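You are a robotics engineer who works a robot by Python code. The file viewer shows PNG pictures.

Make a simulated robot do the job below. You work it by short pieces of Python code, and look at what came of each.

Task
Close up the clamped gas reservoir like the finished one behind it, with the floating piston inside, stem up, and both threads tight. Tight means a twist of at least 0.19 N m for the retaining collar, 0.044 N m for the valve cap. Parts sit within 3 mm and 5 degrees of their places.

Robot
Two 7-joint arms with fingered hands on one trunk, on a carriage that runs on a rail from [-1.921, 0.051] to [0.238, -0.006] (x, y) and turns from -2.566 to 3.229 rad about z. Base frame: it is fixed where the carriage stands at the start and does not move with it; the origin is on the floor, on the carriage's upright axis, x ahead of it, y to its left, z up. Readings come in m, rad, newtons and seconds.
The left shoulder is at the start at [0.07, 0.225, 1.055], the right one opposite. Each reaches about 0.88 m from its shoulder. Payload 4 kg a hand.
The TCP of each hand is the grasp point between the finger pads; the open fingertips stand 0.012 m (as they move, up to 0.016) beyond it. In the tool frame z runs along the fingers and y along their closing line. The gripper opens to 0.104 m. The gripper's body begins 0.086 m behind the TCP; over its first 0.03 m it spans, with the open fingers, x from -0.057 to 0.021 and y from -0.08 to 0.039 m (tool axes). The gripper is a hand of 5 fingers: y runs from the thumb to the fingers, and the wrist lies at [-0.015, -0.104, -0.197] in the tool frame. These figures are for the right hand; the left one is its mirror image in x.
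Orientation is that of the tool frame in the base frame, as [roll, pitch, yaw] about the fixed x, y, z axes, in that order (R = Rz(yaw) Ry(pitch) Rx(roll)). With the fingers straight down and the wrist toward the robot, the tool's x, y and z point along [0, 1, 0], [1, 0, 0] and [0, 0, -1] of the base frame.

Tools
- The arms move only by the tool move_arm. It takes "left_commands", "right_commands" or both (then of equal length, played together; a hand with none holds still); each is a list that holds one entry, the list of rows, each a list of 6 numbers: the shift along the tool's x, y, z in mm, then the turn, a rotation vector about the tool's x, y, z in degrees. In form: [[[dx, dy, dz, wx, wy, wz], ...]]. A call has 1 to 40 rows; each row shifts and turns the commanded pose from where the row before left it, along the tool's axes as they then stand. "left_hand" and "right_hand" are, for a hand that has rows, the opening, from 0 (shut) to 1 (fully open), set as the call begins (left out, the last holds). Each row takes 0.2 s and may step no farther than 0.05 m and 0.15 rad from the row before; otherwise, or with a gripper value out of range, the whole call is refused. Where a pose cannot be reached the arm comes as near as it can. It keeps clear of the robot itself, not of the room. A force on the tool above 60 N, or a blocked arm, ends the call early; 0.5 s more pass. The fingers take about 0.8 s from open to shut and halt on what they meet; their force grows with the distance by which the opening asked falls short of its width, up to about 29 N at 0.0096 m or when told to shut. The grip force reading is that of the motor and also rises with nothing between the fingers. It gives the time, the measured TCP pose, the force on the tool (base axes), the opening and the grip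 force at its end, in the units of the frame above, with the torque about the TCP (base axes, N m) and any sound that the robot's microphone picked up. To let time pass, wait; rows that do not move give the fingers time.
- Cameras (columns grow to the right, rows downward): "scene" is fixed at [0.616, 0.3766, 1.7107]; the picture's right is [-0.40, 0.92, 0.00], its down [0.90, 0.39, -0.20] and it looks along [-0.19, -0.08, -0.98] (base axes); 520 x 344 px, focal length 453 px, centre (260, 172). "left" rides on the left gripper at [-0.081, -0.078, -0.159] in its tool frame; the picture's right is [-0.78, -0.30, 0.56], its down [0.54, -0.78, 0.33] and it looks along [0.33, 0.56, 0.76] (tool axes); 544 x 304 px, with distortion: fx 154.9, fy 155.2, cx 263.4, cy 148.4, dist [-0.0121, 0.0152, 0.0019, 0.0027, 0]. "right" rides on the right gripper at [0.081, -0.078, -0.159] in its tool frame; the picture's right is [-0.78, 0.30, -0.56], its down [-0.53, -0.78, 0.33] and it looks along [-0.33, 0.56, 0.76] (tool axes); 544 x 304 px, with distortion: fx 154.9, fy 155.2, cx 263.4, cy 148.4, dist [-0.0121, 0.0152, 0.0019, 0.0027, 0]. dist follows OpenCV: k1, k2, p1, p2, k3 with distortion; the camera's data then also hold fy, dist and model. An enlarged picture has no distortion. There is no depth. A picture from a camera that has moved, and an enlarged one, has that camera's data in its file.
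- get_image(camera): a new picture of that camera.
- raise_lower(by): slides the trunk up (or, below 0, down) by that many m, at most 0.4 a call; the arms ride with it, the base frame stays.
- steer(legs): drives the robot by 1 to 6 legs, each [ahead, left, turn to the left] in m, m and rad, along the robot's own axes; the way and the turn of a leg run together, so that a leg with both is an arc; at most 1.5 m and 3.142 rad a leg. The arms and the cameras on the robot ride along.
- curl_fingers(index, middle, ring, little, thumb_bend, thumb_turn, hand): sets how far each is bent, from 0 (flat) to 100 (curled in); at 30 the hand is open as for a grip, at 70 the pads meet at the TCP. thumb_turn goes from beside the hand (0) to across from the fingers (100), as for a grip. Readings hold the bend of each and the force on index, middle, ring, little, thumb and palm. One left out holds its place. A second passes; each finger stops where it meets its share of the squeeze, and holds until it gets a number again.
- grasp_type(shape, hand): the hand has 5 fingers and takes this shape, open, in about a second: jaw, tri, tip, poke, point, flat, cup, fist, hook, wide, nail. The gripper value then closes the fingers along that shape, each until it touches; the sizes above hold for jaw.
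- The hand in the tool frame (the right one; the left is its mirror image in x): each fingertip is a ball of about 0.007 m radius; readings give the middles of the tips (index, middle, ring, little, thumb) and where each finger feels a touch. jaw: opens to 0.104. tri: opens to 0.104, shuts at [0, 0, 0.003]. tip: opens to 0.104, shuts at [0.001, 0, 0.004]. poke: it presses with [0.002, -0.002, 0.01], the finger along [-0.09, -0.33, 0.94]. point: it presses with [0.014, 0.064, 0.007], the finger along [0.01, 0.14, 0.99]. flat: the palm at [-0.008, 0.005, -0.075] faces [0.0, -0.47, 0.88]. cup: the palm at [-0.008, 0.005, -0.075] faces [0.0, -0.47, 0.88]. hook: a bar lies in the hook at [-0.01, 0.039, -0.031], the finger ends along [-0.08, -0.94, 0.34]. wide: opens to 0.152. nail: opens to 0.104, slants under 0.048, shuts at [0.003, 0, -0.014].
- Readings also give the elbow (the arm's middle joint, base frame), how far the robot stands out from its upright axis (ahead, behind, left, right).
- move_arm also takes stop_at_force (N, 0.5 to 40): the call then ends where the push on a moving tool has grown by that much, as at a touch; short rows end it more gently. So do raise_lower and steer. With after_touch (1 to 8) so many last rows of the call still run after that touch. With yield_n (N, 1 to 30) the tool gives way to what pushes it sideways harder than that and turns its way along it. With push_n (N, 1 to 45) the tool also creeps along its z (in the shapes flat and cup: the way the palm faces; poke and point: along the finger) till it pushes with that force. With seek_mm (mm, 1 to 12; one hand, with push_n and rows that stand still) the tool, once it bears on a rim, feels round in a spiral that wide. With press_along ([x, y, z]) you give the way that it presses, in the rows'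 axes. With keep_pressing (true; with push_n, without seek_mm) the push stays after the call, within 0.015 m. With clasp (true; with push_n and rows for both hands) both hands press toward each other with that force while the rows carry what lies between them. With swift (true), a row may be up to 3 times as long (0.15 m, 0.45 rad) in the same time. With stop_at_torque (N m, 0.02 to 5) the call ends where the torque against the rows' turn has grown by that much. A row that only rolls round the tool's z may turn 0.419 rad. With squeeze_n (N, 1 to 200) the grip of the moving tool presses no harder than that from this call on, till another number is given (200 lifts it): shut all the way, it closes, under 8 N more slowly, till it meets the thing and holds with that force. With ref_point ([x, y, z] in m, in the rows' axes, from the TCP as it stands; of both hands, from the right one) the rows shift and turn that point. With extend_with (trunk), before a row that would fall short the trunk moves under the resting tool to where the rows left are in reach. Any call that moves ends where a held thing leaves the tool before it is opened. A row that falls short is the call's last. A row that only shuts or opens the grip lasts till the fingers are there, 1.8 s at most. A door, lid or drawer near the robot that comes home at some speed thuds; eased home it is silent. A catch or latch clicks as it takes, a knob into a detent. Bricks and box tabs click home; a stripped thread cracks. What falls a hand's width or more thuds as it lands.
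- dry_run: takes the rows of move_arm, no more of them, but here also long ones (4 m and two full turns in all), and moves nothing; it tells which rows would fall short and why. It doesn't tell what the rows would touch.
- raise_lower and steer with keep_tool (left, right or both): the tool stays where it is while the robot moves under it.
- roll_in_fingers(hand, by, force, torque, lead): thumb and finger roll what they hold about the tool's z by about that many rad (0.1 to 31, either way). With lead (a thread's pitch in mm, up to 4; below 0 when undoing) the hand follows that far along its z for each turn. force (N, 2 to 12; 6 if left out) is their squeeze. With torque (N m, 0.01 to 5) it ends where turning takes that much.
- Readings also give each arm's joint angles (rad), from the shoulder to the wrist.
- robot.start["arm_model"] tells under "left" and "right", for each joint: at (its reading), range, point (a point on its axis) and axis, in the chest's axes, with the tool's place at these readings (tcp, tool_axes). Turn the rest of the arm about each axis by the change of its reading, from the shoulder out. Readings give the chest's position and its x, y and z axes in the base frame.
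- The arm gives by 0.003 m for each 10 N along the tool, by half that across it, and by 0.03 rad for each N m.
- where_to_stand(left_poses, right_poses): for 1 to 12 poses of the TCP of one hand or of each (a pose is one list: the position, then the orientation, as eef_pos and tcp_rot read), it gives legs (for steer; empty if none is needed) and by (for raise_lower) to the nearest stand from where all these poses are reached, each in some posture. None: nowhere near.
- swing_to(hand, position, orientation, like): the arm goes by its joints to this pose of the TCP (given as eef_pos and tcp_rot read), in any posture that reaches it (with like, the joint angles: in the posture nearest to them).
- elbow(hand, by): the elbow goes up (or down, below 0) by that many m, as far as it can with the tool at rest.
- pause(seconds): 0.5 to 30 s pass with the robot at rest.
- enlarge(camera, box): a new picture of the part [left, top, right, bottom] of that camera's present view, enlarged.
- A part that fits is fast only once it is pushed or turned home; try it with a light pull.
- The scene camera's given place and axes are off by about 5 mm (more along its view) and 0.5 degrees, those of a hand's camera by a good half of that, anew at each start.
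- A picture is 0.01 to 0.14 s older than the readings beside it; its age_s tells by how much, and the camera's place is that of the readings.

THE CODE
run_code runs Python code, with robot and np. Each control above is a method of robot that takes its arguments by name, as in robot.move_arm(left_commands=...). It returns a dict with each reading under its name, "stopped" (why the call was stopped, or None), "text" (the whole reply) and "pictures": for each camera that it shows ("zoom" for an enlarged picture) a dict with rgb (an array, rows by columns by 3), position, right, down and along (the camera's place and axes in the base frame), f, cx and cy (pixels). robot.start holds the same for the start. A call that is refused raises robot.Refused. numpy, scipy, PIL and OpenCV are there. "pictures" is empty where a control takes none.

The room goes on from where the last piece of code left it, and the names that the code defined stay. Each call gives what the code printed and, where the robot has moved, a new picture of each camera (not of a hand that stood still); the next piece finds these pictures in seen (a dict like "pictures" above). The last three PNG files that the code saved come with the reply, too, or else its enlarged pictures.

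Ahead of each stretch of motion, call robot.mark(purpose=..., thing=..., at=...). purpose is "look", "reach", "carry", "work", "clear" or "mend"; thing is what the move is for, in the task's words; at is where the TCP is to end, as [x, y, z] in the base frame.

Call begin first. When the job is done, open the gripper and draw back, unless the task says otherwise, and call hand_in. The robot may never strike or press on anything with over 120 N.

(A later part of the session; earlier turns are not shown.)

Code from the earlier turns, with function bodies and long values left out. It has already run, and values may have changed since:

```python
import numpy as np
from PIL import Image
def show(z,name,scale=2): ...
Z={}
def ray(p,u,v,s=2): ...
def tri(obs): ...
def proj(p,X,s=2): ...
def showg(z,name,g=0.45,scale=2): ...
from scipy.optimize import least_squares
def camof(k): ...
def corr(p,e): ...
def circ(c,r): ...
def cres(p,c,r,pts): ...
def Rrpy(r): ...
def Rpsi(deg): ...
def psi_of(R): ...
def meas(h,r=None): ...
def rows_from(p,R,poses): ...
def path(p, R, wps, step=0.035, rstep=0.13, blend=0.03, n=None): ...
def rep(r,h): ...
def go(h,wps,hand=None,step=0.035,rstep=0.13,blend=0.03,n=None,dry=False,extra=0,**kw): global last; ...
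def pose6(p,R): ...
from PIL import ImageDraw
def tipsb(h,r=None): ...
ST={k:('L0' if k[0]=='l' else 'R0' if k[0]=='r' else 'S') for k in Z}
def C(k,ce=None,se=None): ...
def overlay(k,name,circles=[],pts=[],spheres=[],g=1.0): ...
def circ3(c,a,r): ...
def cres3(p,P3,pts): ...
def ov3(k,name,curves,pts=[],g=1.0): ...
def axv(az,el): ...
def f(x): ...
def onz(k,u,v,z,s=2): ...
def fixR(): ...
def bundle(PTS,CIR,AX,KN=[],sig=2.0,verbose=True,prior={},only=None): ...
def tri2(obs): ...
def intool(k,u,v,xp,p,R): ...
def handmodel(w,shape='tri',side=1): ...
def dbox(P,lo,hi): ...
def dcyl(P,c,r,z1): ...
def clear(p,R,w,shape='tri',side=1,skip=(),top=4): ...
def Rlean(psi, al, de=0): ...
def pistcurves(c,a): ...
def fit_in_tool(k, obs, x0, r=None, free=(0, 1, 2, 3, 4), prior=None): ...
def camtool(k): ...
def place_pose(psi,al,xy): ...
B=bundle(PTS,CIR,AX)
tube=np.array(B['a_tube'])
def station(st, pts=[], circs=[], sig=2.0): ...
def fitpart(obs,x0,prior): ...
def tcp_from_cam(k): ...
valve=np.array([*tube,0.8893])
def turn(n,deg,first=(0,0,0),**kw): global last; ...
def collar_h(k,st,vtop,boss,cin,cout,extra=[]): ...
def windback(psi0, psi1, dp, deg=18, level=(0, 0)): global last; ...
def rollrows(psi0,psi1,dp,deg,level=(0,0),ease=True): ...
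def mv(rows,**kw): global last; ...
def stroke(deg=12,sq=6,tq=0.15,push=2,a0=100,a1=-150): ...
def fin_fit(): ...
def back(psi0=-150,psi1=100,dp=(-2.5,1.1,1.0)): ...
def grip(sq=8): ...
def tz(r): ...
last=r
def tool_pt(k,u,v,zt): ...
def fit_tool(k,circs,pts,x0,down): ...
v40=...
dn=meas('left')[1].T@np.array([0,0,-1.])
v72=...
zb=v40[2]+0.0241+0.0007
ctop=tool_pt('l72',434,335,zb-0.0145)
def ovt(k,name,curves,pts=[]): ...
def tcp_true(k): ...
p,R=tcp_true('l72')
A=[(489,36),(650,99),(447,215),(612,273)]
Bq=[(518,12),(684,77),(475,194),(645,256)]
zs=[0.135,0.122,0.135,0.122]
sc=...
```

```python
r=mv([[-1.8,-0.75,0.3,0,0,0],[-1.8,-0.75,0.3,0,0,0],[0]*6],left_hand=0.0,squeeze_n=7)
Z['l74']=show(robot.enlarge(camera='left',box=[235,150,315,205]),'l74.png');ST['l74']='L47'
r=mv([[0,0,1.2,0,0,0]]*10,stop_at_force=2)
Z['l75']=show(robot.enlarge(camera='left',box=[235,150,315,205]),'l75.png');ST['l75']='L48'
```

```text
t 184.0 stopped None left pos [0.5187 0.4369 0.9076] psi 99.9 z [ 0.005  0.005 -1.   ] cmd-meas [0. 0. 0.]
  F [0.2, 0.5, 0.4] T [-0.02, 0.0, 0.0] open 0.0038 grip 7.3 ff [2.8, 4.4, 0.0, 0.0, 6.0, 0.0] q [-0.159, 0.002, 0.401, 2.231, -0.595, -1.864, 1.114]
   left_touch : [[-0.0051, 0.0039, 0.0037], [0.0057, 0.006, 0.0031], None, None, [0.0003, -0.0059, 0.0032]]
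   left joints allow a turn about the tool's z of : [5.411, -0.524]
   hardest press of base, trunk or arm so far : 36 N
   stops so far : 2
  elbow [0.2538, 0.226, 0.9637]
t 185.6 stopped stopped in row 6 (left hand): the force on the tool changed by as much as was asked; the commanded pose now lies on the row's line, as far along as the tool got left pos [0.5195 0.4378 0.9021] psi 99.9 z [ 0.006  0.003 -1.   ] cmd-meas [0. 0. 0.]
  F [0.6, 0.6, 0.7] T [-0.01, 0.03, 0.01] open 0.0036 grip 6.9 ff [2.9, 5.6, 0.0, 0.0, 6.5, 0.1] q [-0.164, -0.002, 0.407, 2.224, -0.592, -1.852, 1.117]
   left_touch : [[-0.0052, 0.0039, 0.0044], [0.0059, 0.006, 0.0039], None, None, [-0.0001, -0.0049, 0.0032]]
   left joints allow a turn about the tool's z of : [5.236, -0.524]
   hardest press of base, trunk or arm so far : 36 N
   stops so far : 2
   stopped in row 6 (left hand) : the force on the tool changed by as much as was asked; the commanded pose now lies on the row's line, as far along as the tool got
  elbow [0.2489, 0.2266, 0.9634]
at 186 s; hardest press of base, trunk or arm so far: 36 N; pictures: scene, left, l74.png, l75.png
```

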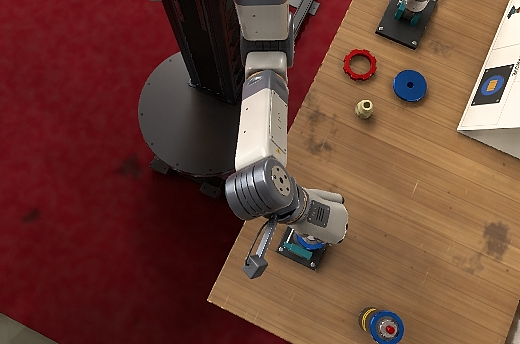

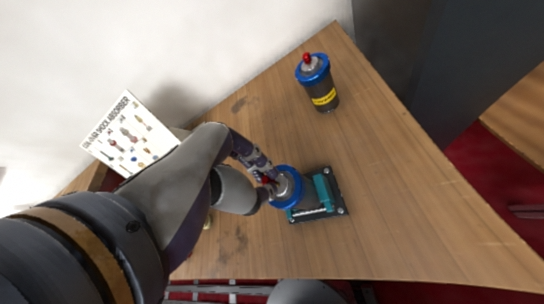

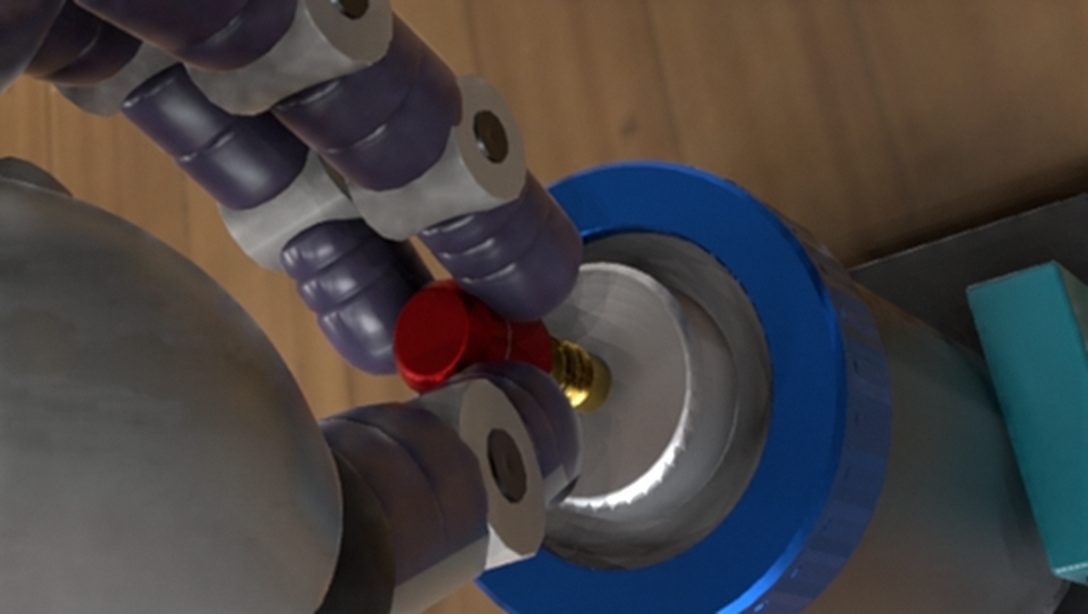

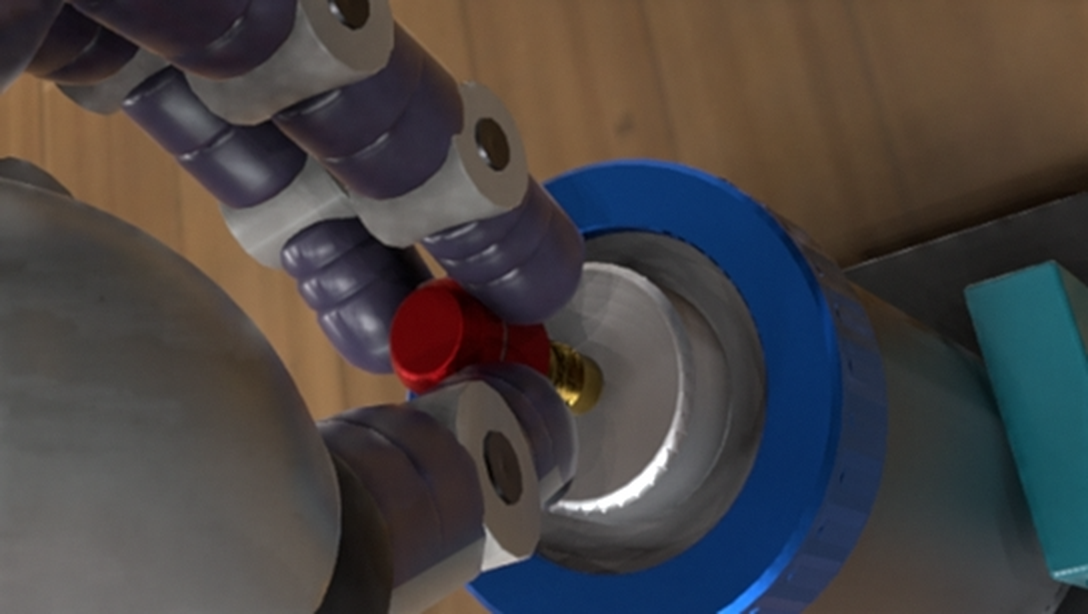

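```python
Z['l76']=showg(robot.enlarge(camera='left',box=[258,168,294,190]),'l76.png',g=0.7);ST['l76']='L48'
Z['s76']=show(robot.enlarge(camera='scene',box=[280,185,360,245]),'s76.png');ST['s76']='S'
Z['l77']=show(robot.enlarge(camera='left',box=[235,145,345,225]),'l77.png');ST['l77']='L48'
```

```text
at 186 s; hardest press of base, trunk or arm so far: 36 N; pictures: l76.png, s76.png, l77.png
```

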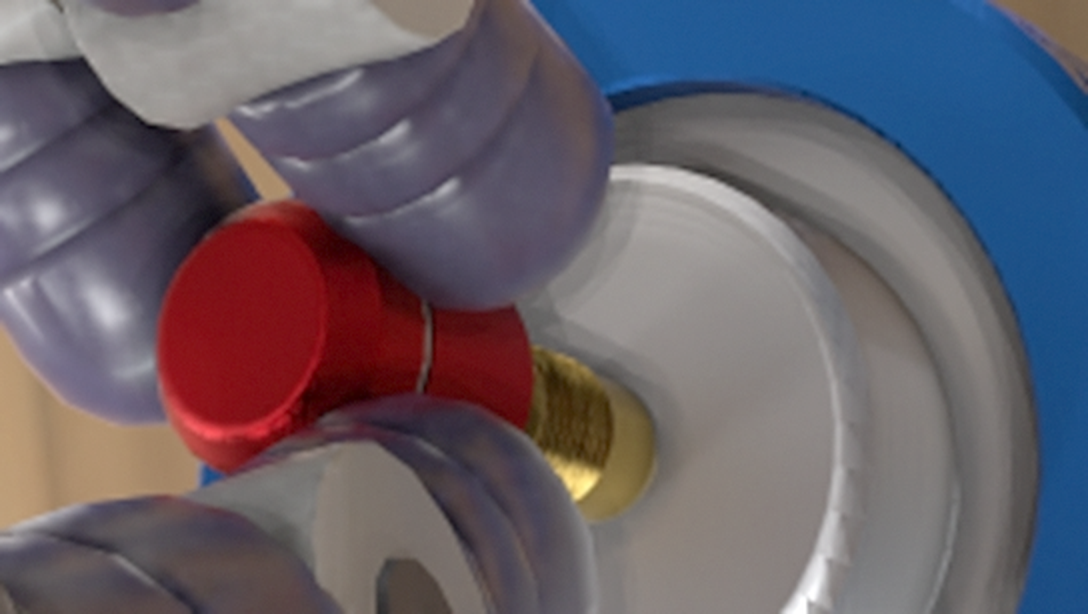

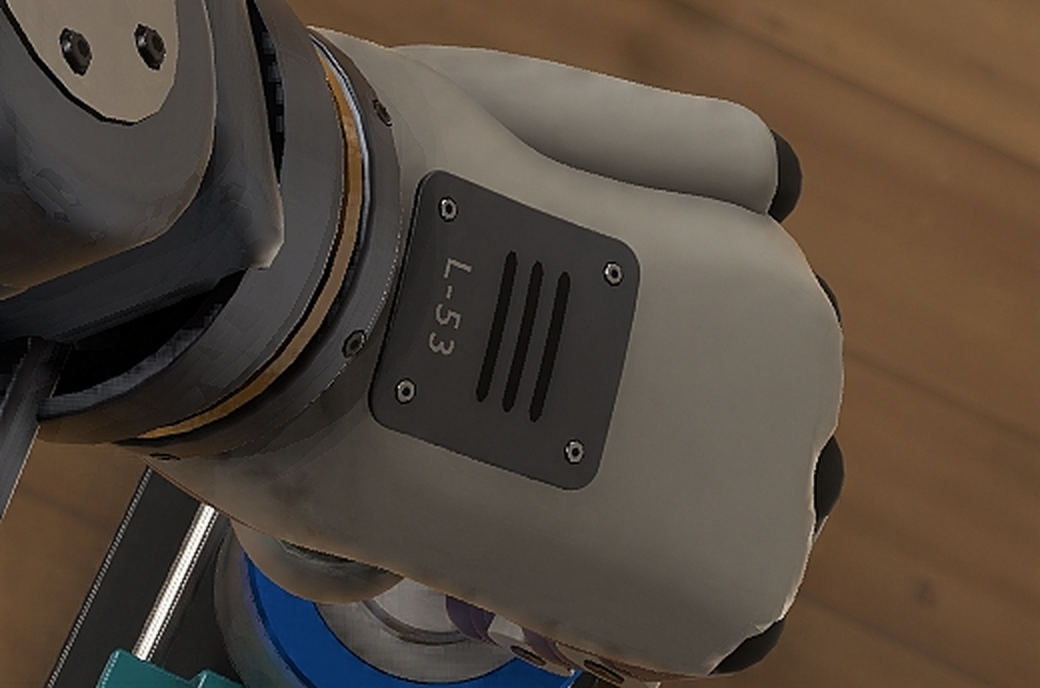

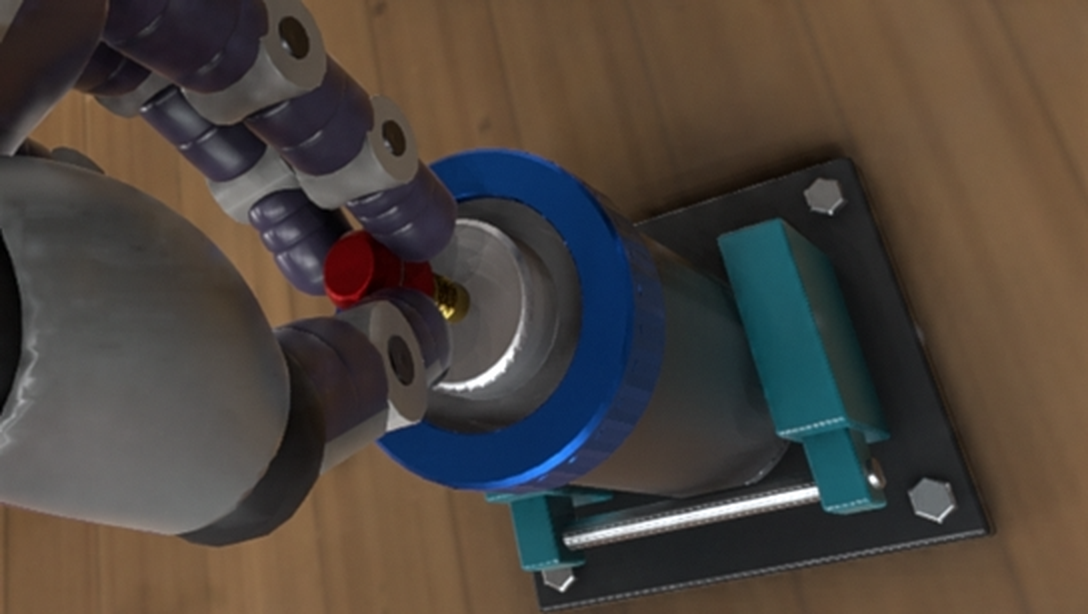

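```python
dn=meas('left')[1].T@np.array([0,0,-1.])
for zc in (-0.003,-0.001):
    ct=tool_pt('l76',243,325,zc)
    vb=fit=tool_pt('l76',597,452,zc+0.0145+0.0126)
    vt=vb-dn*0.0126
    print('cap',(ct*1000).round(1),'valve',(vt*1000).round(1),'diff',((vt-ct)*1000).round(1))
ovt('l76','o1.png',[circ(ct,0.0044),circ(ct+[0,0,0.002],0.0063),circ(ct+[0,0,0.0145],0.0061),circ(vt,0.0029),circ(vb,0.0033),circ(vb,0.0141),circ(vb+dn*0.0072,0.0211)])
```

```text
cap [ 0.4 -2.1 -3. ] valve [-2.3 -5.1 11.5] diff [-2.7 -3.  14.5]
cap [ 1.4 -1.2 -1. ] valve [-1.4 -4.3 13.5] diff [-2.9 -3.1 14.5]
at 186 s; hardest press of base, trunk or arm so far: 36 N; pictures: o1.png
```

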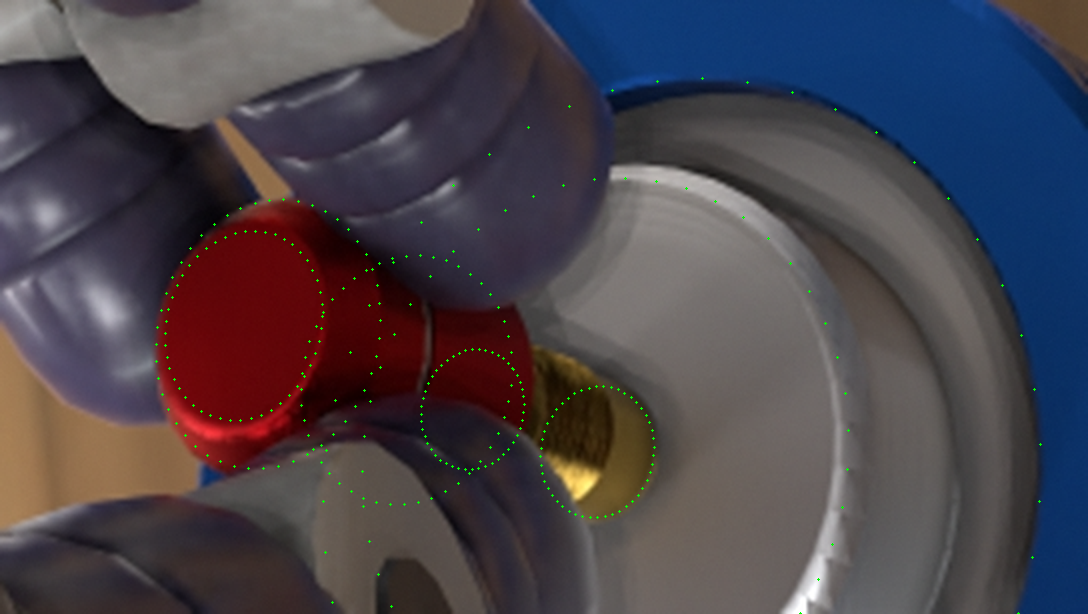

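```python
r=mv([[0,0,-1.2,0,0,0],[-0.9,-1.0,0,0,0,0],[-0.9,-1.1,0,0,0,0]])
Z['l78']=showg(robot.enlarge(camera='left',box=[258,168,294,190]),'l78.png',g=0.7);ST['l78']='L49'
```

```text
t 186.5 stopped None left pos [0.5209 0.4343 0.9042] psi 99.9 z [ 0.006  0.003 -1.   ] cmd-meas [0. 0. 0.]
  F [0.3, 0.7, 0.0] T [0.02, 0.0, 0.01] open 0.0036 grip 7.2 ff [3.0, 5.6, 0.0, 0.0, 6.5, 0.1] q [-0.157, -0.003, 0.398, 2.224, -0.6, -1.859, 1.117]
   left_touch : [[-0.0046, 0.0037, 0.0041], [0.006, 0.0056, 0.0035], None, None, [-0.0001, -0.0055, 0.003]]
   left joints allow a turn about the tool's z of : [5.411, -0.524]
   hardest press of base, trunk or arm so far : 36 N
   stops so far : 2
  elbow [0.2549, 0.2254, 0.9628]
at 187 s; hardest press of base, trunk or arm so far: 36 N; pictures: scene, l78.png
```

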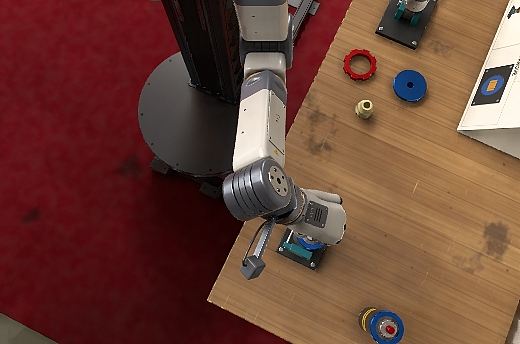

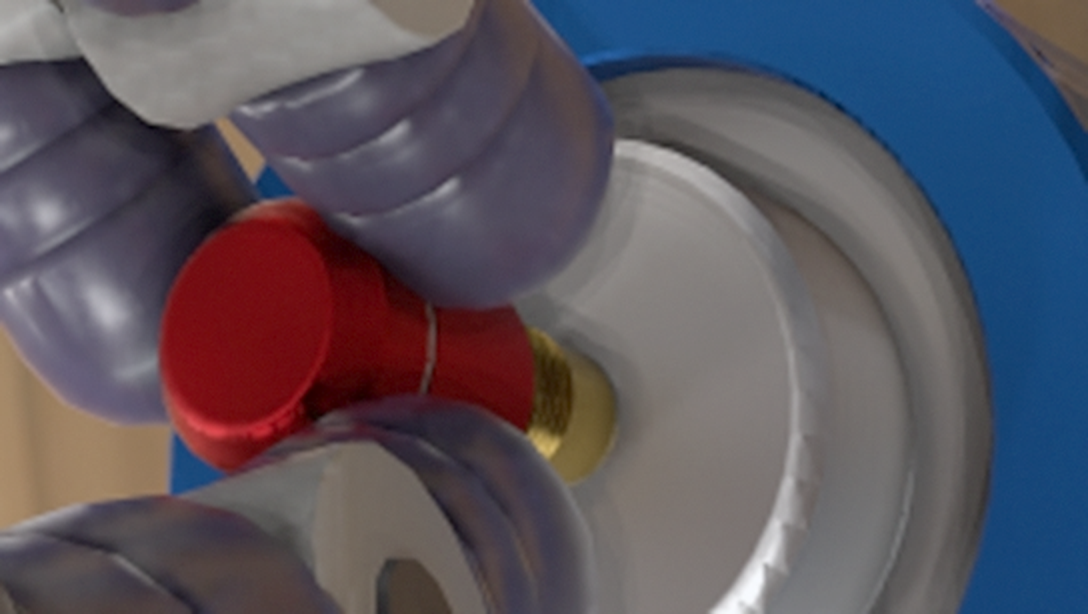

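```python
r=mv([[0.2,0.4,0.8,0,0,0]]+[[0,0,1.0,0,0,0]]*8,stop_at_force=2.5)
Z['l79']=showg(robot.enlarge(camera='left',box=[258,168,294,190]),'l79.png',g=0.7);ST['l79']='L50'
Z['l80']=show(robot.enlarge(camera='left',box=[235,150,315,205]),'l80.png');ST['l80']='L50'
```

```text
t 189.0 stopped stopped in row 9 (left hand): the force on the tool changed by as much as was asked; the commanded pose now lies on the row's line, as far along as the tool got left pos [0.5219 0.4358 0.898 ] psi 99.9 z [ 0.005  0.005 -1.   ] cmd-meas [0. 0. 0.]
  F [-0.8, 0.5, 1.2] T [0.03, 0.0, 0.04] open 0.0037 grip 7.3 ff [3.3, 5.9, 0.0, 0.0, 6.4, 0.0] q [-0.162, -0.01, 0.4, 2.206, -0.6, -1.836, 1.127]
   left_touch : [[-0.0057, 0.0039, 0.0041], [0.0057, 0.0057, 0.0037], None, None, [0.0006, -0.0059, 0.0032]]
   left joints allow a turn about the tool's z of : [5.236, -0.524]
   hardest press of base, trunk or arm so far : 36 N
   stops so far : 2
   stopped in row 9 (left hand) : the force on the tool changed by as much as was asked; the commanded pose now lies on the row's line, as far along as the tool got
  elbow [0.251, 0.2245, 0.9648]
at 189 s; hardest press of base, trunk or arm so far: 36 N; pictures: scene, left, l79.png, l80.png
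```

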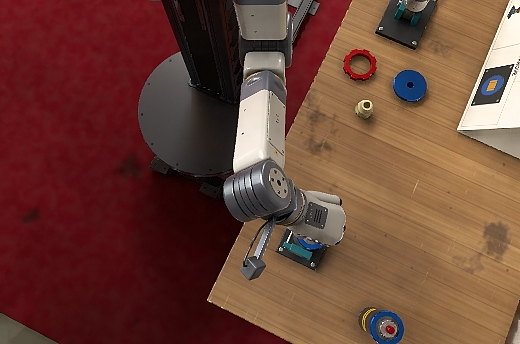

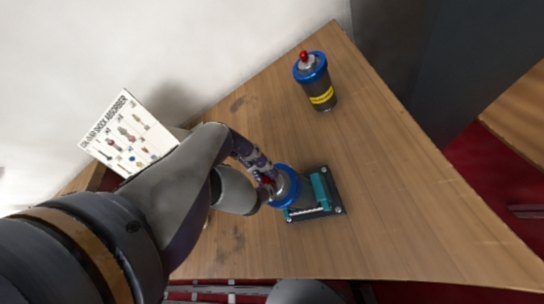

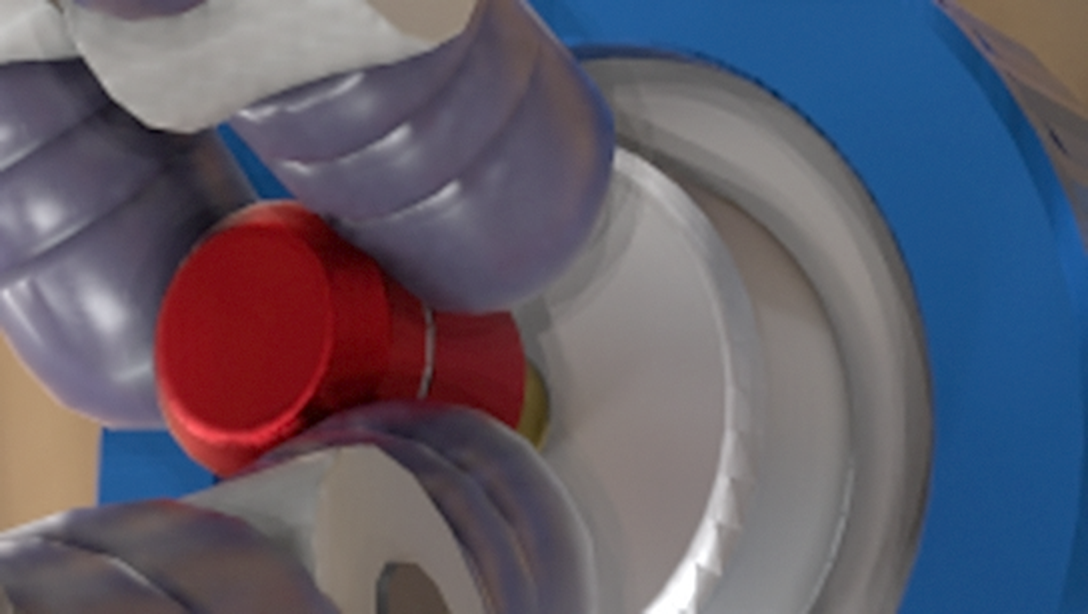

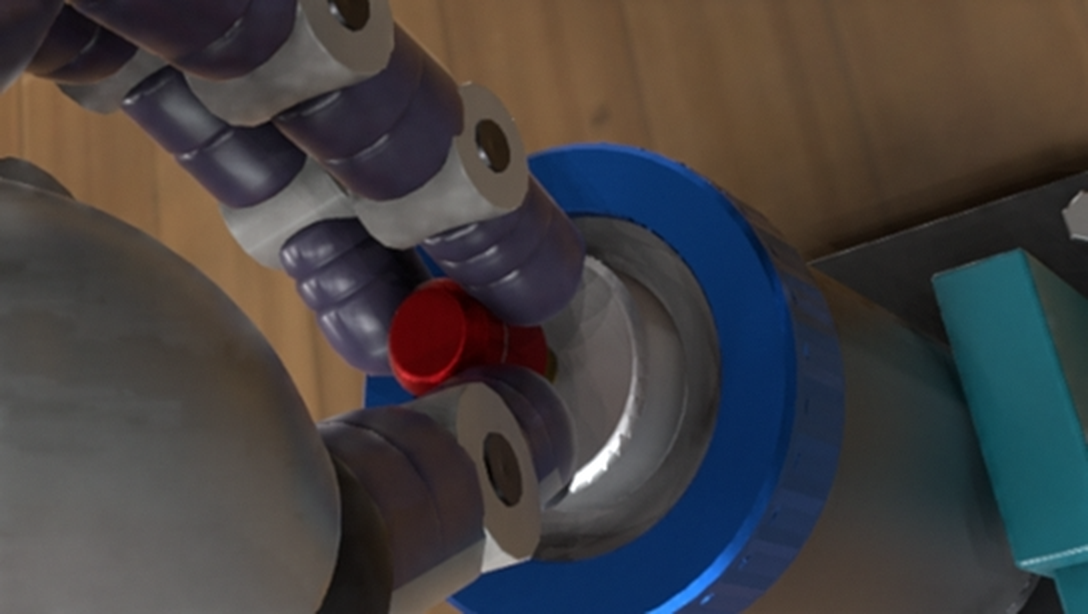

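```python
robot.mark(purpose='work',thing='valve cap',at=[float(tube[0]),float(tube[1]),0.895])
r=mv(rollrows(100,-20,(0.6,1.0,-0.6),10,ease=False),stop_at_torque=0.1)
Z['l81']=showg(robot.enlarge(camera='left',box=[258,168,294,190]),'l81.png',g=0.7);ST['l81']='L51'
Z['l82']=show(robot.enlarge(camera='left',box=[235,150,315,205]),'l82.png');ST['l82']='L51'
```

```text
t 191.9 stopped None left pos [0.5215 0.4356 0.8981] psi -20.4 z [ 0.003  0.001 -1.   ] cmd-meas [0. 0. 0.]
  F [-3.7, -1.8, -0.3] T [0.02, 0.0, 0.02] open 0.0045 grip 7.6 ff [3.5, 3.8, 0.0, 0.1, 7.5, 0.0] q [-0.892, 0.754, 0.625, 2.091, 1.237, -0.88, -0.504]
   left_touch : [[-0.0048, 0.0015, 0.0035], [0.0049, 0.0043, 0.003], None, None, [-0.0002, -0.007, 0.0038]]
   left joints allow a turn about the tool's z of : [3.142, -2.618]
   heard : pop
   hardest press of base, trunk or arm so far : 36 N
   stops so far : 2
  elbow [0.1106, 0.4612, 1.1419]
at 192 s; hardest press of base, trunk or arm so far: 36 N; pictures: scene, left, l81.png, l82.png
```

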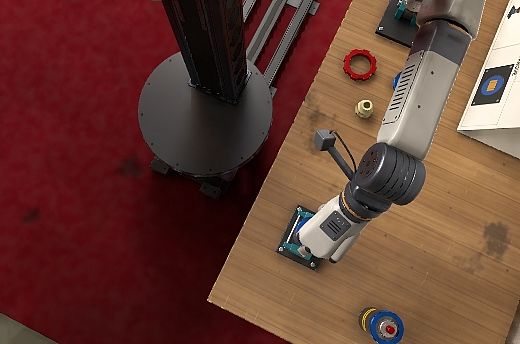

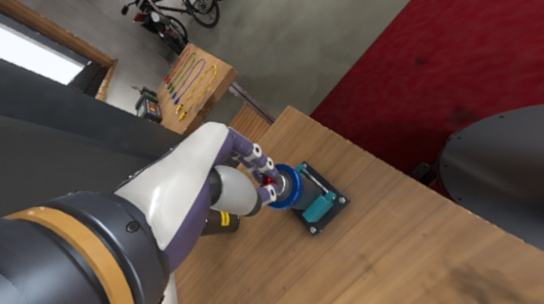

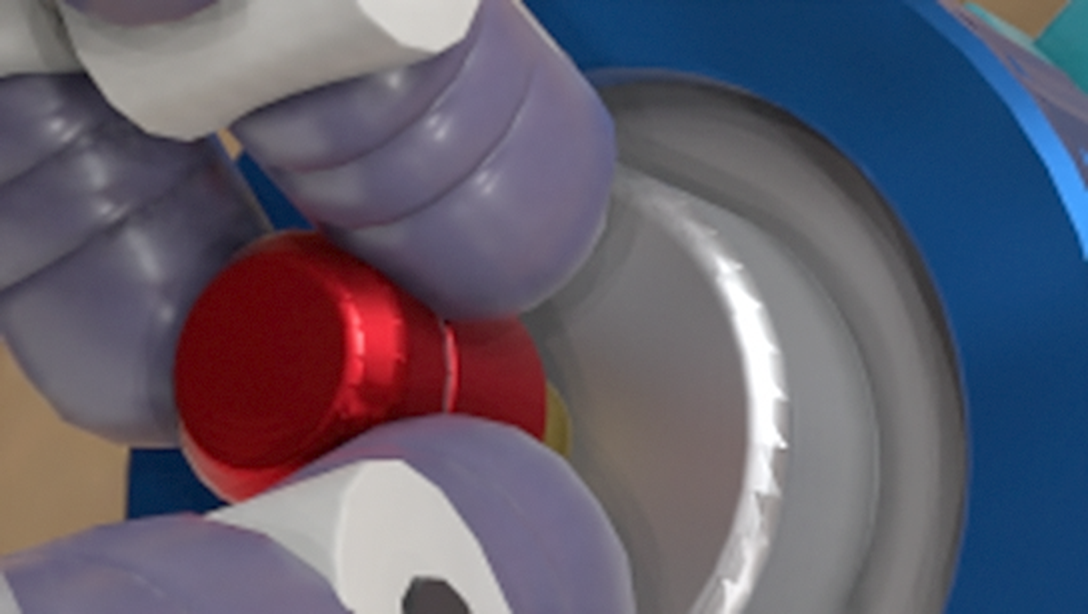

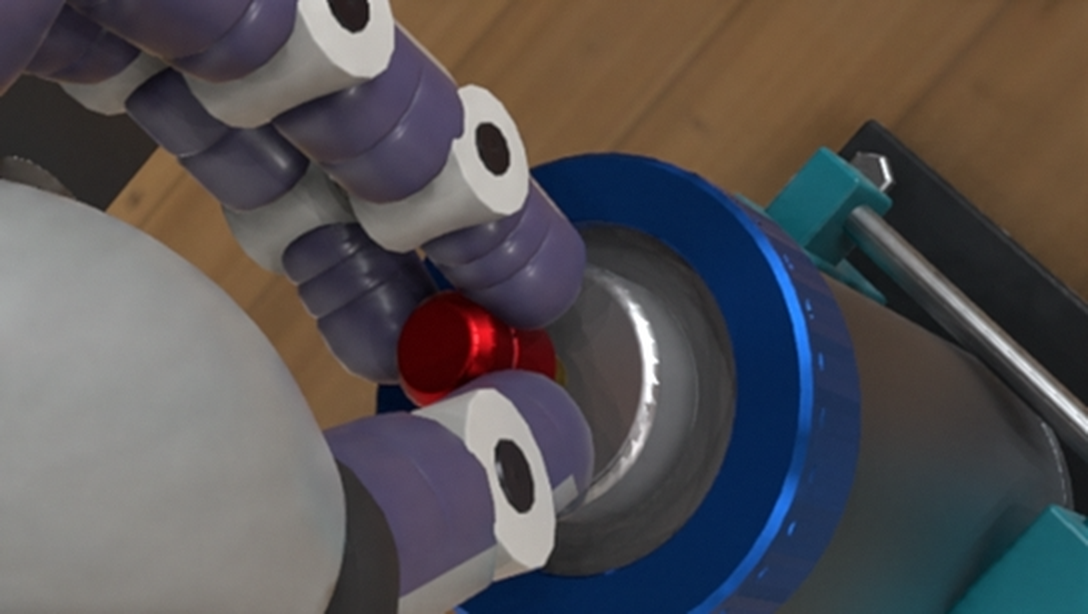

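```python
print(last.keys())
print(last['text'])
z=robot.enlarge(camera='left',box=[235,150,315,205]); Z['l83']=z['pictures']['zoom']; show(z['pictures']['zoom'] if False else z,'l83') if False else None
```

```text
dict_keys(['stopped', 'text', 'clock', 'left_eef_pos', 'left_tcp_rot', 'left_ft_force', 'left_wrist_torque', 'left_opening', 'left_grasp_force', 'left_shape', 'left_bend', 'left_finger forces', 'left_fingertips', 'left_touch', 'left_joint angles', 'left_elbow', 'right_eef_pos', 'right_tcp_rot', 'right_ft_force', 'right_wrist_torque', 'right_opening', 'right_grasp_force', 'right_shape', 'right_bend', 'right_finger forces', 'right_fingertips', 'right_joint angles', 'right_elbow', "left joints allow a turn about the tool's z of", 'trunk travel left (down, up)', 'robot x, y, heading', 'stands out', 'chest position', 'chest axes', 'heard', 'hardest press of base, trunk or arm so far', 'stops so far', 'pictures'])
clock: 191.9
left_eef_pos: [0.5215, 0.4356, 0.8981]
left_tcp_rot: [3.139, -0.002, 1.214]
left_ft_force: [-3.7, -1.8, -0.3]
left_wrist_torque: [0.02, 0.0, 0.02]
left_opening: 0.0045
left_grasp_force: 7.6
left_shape: tri
left_bend: [70.0, 70.0, 100.0, 100.0, 66.0, 100.0]
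left_finger forces: [3.5, 3.8, 0.0, 0.1, 7.5, 0.0]
left_fingertips: [[-0.009, 0.0043, 0.0035], [0.0084, 0.0073, 0.0029], [0.0249, -0.0043, -0.065], [0.0369, -0.0058, -0.0708], [-0.0008, -0.0128, 0.0028]]
left_touch: [[-0.0048, 0.0015, 0.0035], [0.0049, 0.0043, 0.003], -, -, [-0.0002, -0.007, 0.0038]]
left_joint angles: [-0.892, 0.754, 0.625, 2.091, 1.237, -0.88, -0.504]
left_elbow: [0.1106, 0.4612, 1.1419]
right_eef_pos: [0.7283, 0.0881, 1.3191]
right_tcp_rot: [3.141, 0.001, 1.57]
right_ft_force: [0.4, -0.1, -0.5]
right_wrist_torque: [0.05, -0.02, 0.05]
right_opening: 0.1037
right_grasp_force: 0.0
right_shape: jaw
right_bend: [30.0, 30.0, 30.0, 30.0, 30.0, 97.0]
right_finger forces: [0.0, 0.0, 0.0, 0.0, 0.0, 0.0]
right_fingertips: [[0.0058, 0.0579, 0.0035], [-0.0115, 0.0586, 0.0048], [-0.028, 0.0597, 0.0002], [-0.0424, 0.0566, -0.0193], [-0.0003, -0.0588, 0.0024]]
right_joint angles: [1.7, -0.03, -1.051, 1.536, 0.974, -2.012, 1.288]
right_elbow: [0.6201, -0.2031, 1.3566]
left joints allow a turn about the tool's z of: [3.142, -2.618]
trunk travel left (down, up): [-0.798, 0.142]
robot x, y, heading: [0.2168, -0.0089, -0.005]
stands out: [0.587, 2.361, 0.548, 0.288]
chest position: [0.2166, -0.0064, 1.3005]
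chest axes: [[1.0, -0.0014, 0.0005], [0.0014, 1.0, -0.0001], [-0.0005, 0.0001, 1.0]]
heard: pop
hardest press of base, trunk or arm so far: 36 N
stops so far: 2
at 192 s; hardest press of base, trunk or arm so far: 36 N; pictures: 301_zoom.png
```

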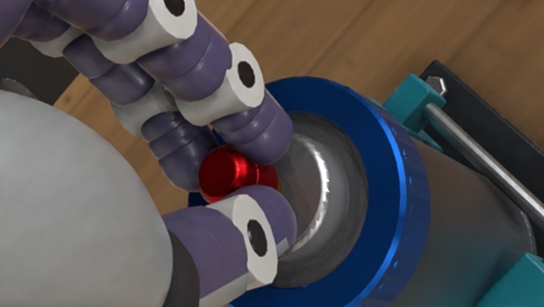

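```python
z=robot.enlarge(camera='left',box=[258,168,294,190]); Z['l84']=showg(z,'l84.png',g=0.6)
z=robot.enlarge(camera='left',box=[235,150,315,205]); Z['l83']=showg(z,'l83.png',g=0.7)
print(valve, tube)
p=robot.get_image(camera='scene')['pictures']['scene']
print(proj(p,np.array([0.5173,0.4362,0.89])), proj(p,np.array([0.6175,0.6242,0.89])))
```

```text
[0.51730609 0.43617941 0.8893    ] [0.51730609 0.43617941]
[624.60251748 456.18915386] [781.48190035 650.78796654]
at 192 s; hardest press of base, trunk or arm so far: 36 N; pictures: l84.png, l83.png
```

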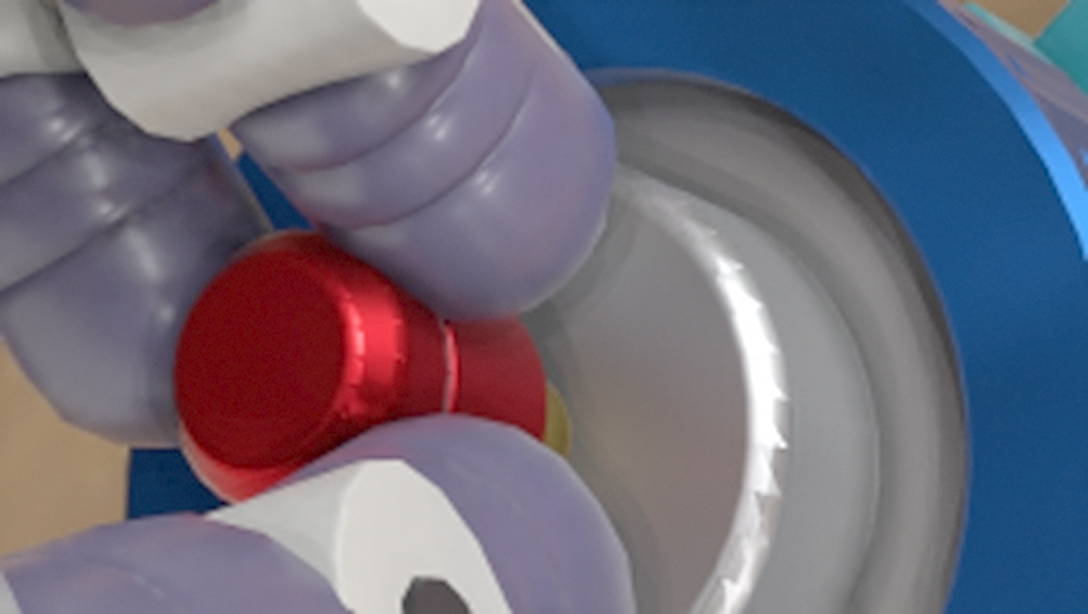

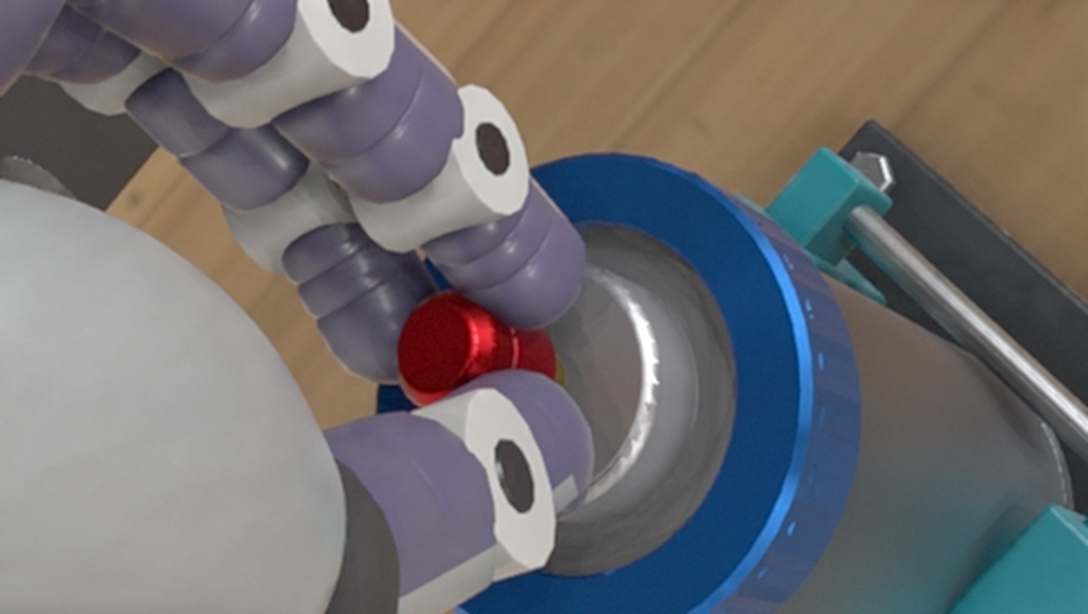

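```python
ks=[k for k in Z if k.startswith('l') and k[1:].isdigit() and int(k[1:])>=74]
def g_(k,g=0.6): return (255*(Z[k]['rgb']/255.)**g).astype(np.uint8)
im=Image.fromarray(np.vstack([np.hstack([g_('l78'),g_('l79')]),np.hstack([g_('l81'),g_('l84')])]));im=im.resize((im.width*3//2,im.height*3//2),Image.LANCZOS);im.save('cmp.png')
```

```text
at 192 s; hardest press of base, trunk or arm so far: 36 N; pictures: cmp.png
```

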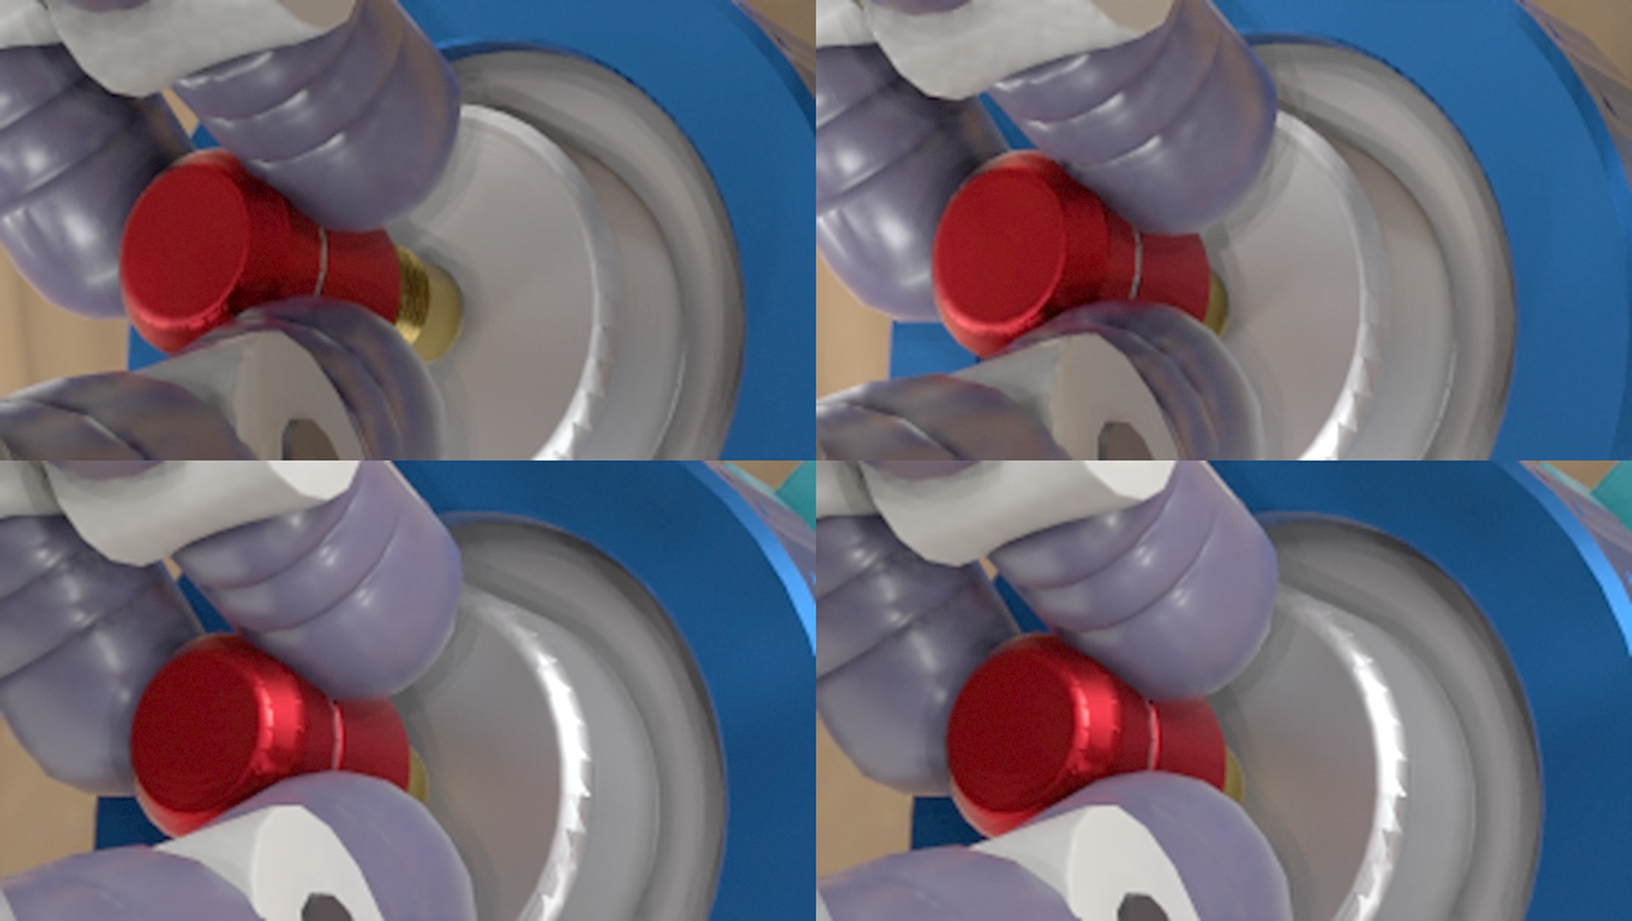

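```python
p0,R0=meas('left')
robot.mark(purpose='reach',thing='valve cap',at=[round(float(p0[0]),4),round(float(p0[1]),4),0.923])
r=mv([[0]*6,[0]*6,[0,0,-6,0,0,0],[0,0,-12,0,0,0],[0,0,-7,0,0,0]],left_hand=0.25)
z=robot.enlarge(camera='left',box=[235,150,315,205]); Z['l85']=showg(z,'l85.png',g=0.7); ST['l85']=r
z=robot.enlarge(camera='left',box=[268,165,304,187]); Z['l86']=showg(z,'l86.png',g=0.6); ST['l86']=r
```

```text
t 195.1 stopped None left pos [0.522  0.4375 0.922 ] psi -20.4 z [ 0.003  0.001 -1.   ] cmd-meas [0. 0. 0.]
  F [-0.2, 0.0, 0.4] T [0.01, 0.01, -0.02] open 0.0264 grip 0.1 ff [0.0, 0.0, 0.0, 0.1, 0.0, 0.1] q [-0.86, 0.716, 0.698, 2.133, 1.248, -0.986, -0.506]
   left joints allow a turn about the tool's z of : [3.316, -2.618]
   hardest press of base, trunk or arm so far : 36 N
   stops so far : 2
  elbow [0.1108, 0.453, 1.1301]
at 195 s; hardest press of base, trunk or arm so far: 36 N; pictures: scene, left, l85.png, l86.png
```

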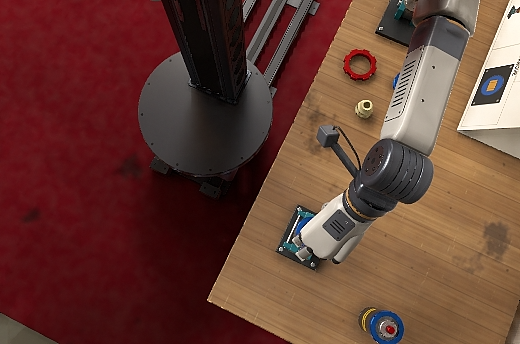

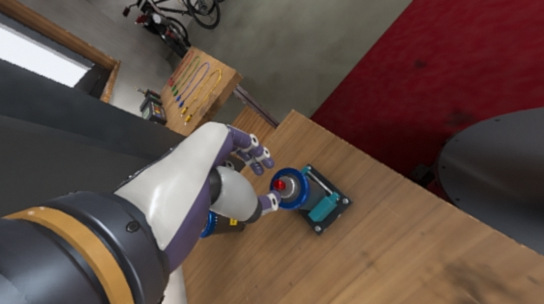

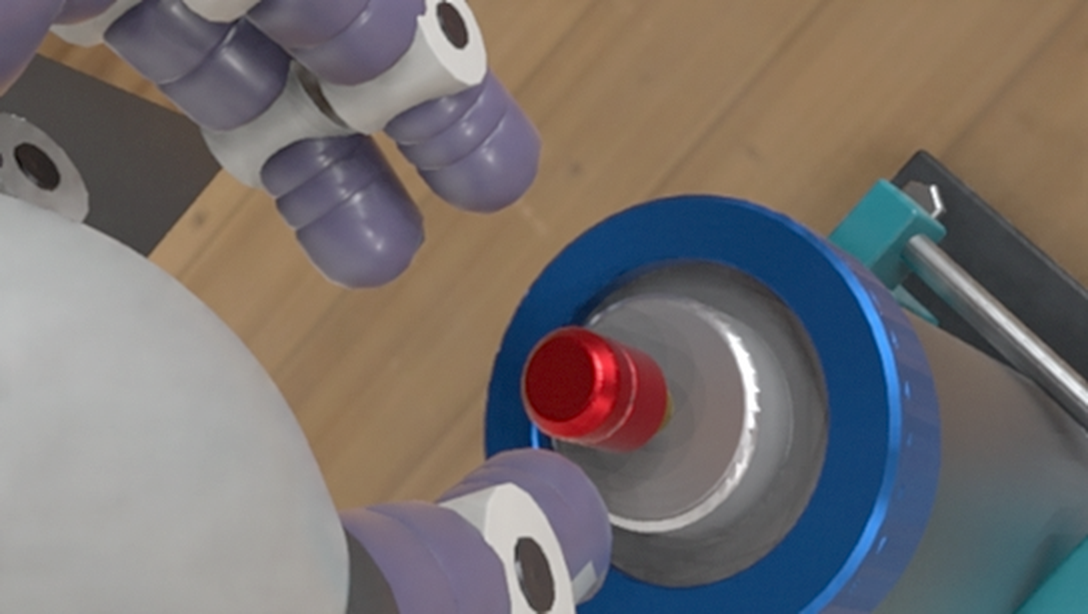

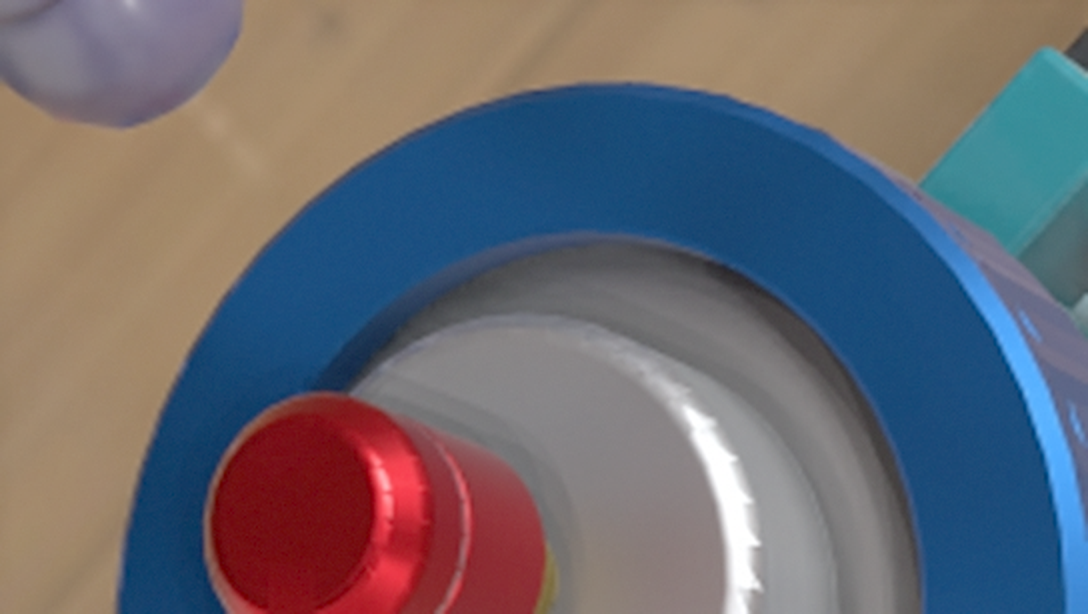

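```python
z=robot.enlarge(camera='left',box=[268,174,304,196]); Z['l87']=showg(z,'l87.png',g=0.6); ST['l87']=r
```

```text
at 195 s; hardest press of base, trunk or arm so far: 36 N; pictures: l87.png
```

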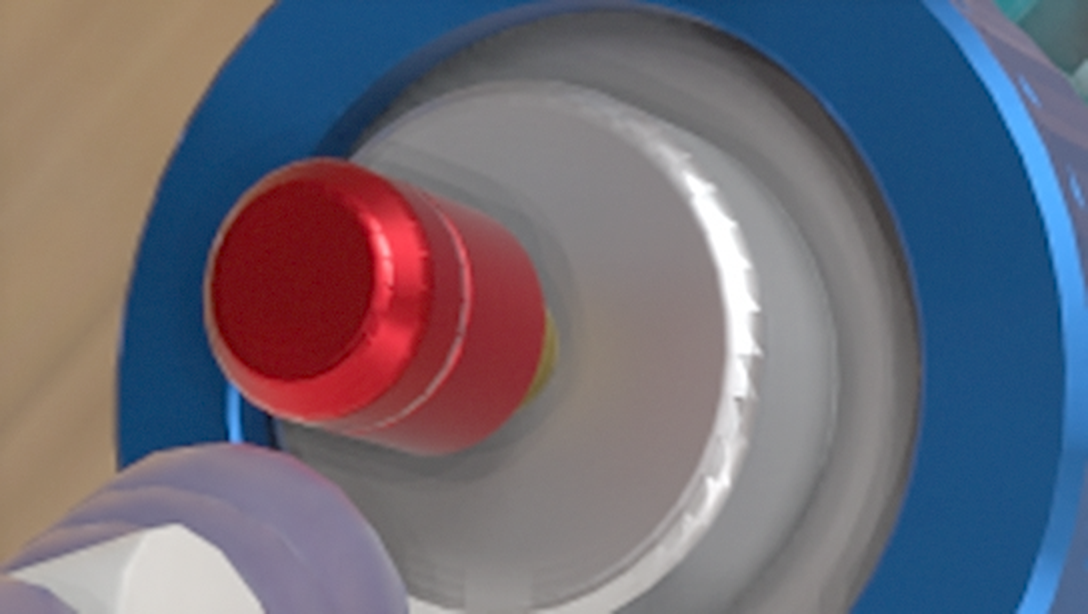

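```python
def capfit(k,cin,boss,top,bot=[],base=[],z0=0.045,rt=None,rb=0.0062):
    cam=camtool(k)
    def f(x):
        res=[]
        res+=list(cres(cam,[x[0],x[1],x[2]+0.0072],0.0209,cin)/2)
        res+=list(cres(cam,[x[0],x[1],x[2]],x[3],boss)/2)
        res+=list(cres(cam,[x[0],x[1],x[2]-x[4]],x[5],top)/2)
        if len(bot): res+=list(cres(cam,[x[0],x[1],x[2]-x[6]],x[7],bot)/2)
        if len(base): res+=list(cres(cam,[x[0],x[1],x[2]],x[8],base)/2)
        res+=[(x[7]-rb)/0.0001,(x[8]-0.0038)/0.001,(x[6]-0.004)/0.01]
        return np.array(res)
    s=least_squares(f,[0,0,z0,0.0136,0.021,0.0045,0.005,rb,0.0038],x_scale=.001,loss='soft_l1',f_scale=2);x=s.x
    print(k,'axis',(x[:2]*1e3).round(2),'boss z',round(x[2]*1e3,2),'rboss',round(x[3]*1e3,2),'cap top over boss',round(x[4]*1e3,2),'rtop',round(x[5]*1e3,2),'cap bottom',round(x[6]*1e3,2),'rbot',round(x[7]*1e3,2),'rbase',round(x[8]*1e3,2),'rms',np.sqrt((s.fun**2).mean()).round(2))
    ovt(k,'fit.png',[circ([x[0],x[1],x[2]+0.0072],0.0209),circ(x[:3],x[3]),circ([x[0],x[1],x[2]-x[4]],x[5]),circ([x[0],x[1],x[2]-x[6]],x[7]),circ(x[:3],x[8])])
    return x
x87=capfit('l87',cin=[(920,370),(905,260),(870,170),(800,75),(720,20),(915,450),(890,530),(850,600),(400,70),(480,25)],
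 boss=[(725,330),(722,400),(700,480),(650,545),(590,590),(700,225),(660,165),(600,118)],
 top=[(213,290),(230,220),(270,187),(310,180),(355,205),(373,260),(362,320),(325,365),(280,380),(235,355)],
 bot=[(545,320),(535,270),(510,232),(535,380),(500,425),(455,452)],base=[(556,345),(548,380),(530,403)])
```

```text
l87 axis [-1.44 -4.24] boss z 45.13 rboss 13.32 cap top over boss 23.67 rtop 4.82 cap bottom 7.74 rbot 6.32 rbase 3.16 rms 1.63
at 195 s; hardest press of base, trunk or arm so far: 36 N; pictures: fit.png
```

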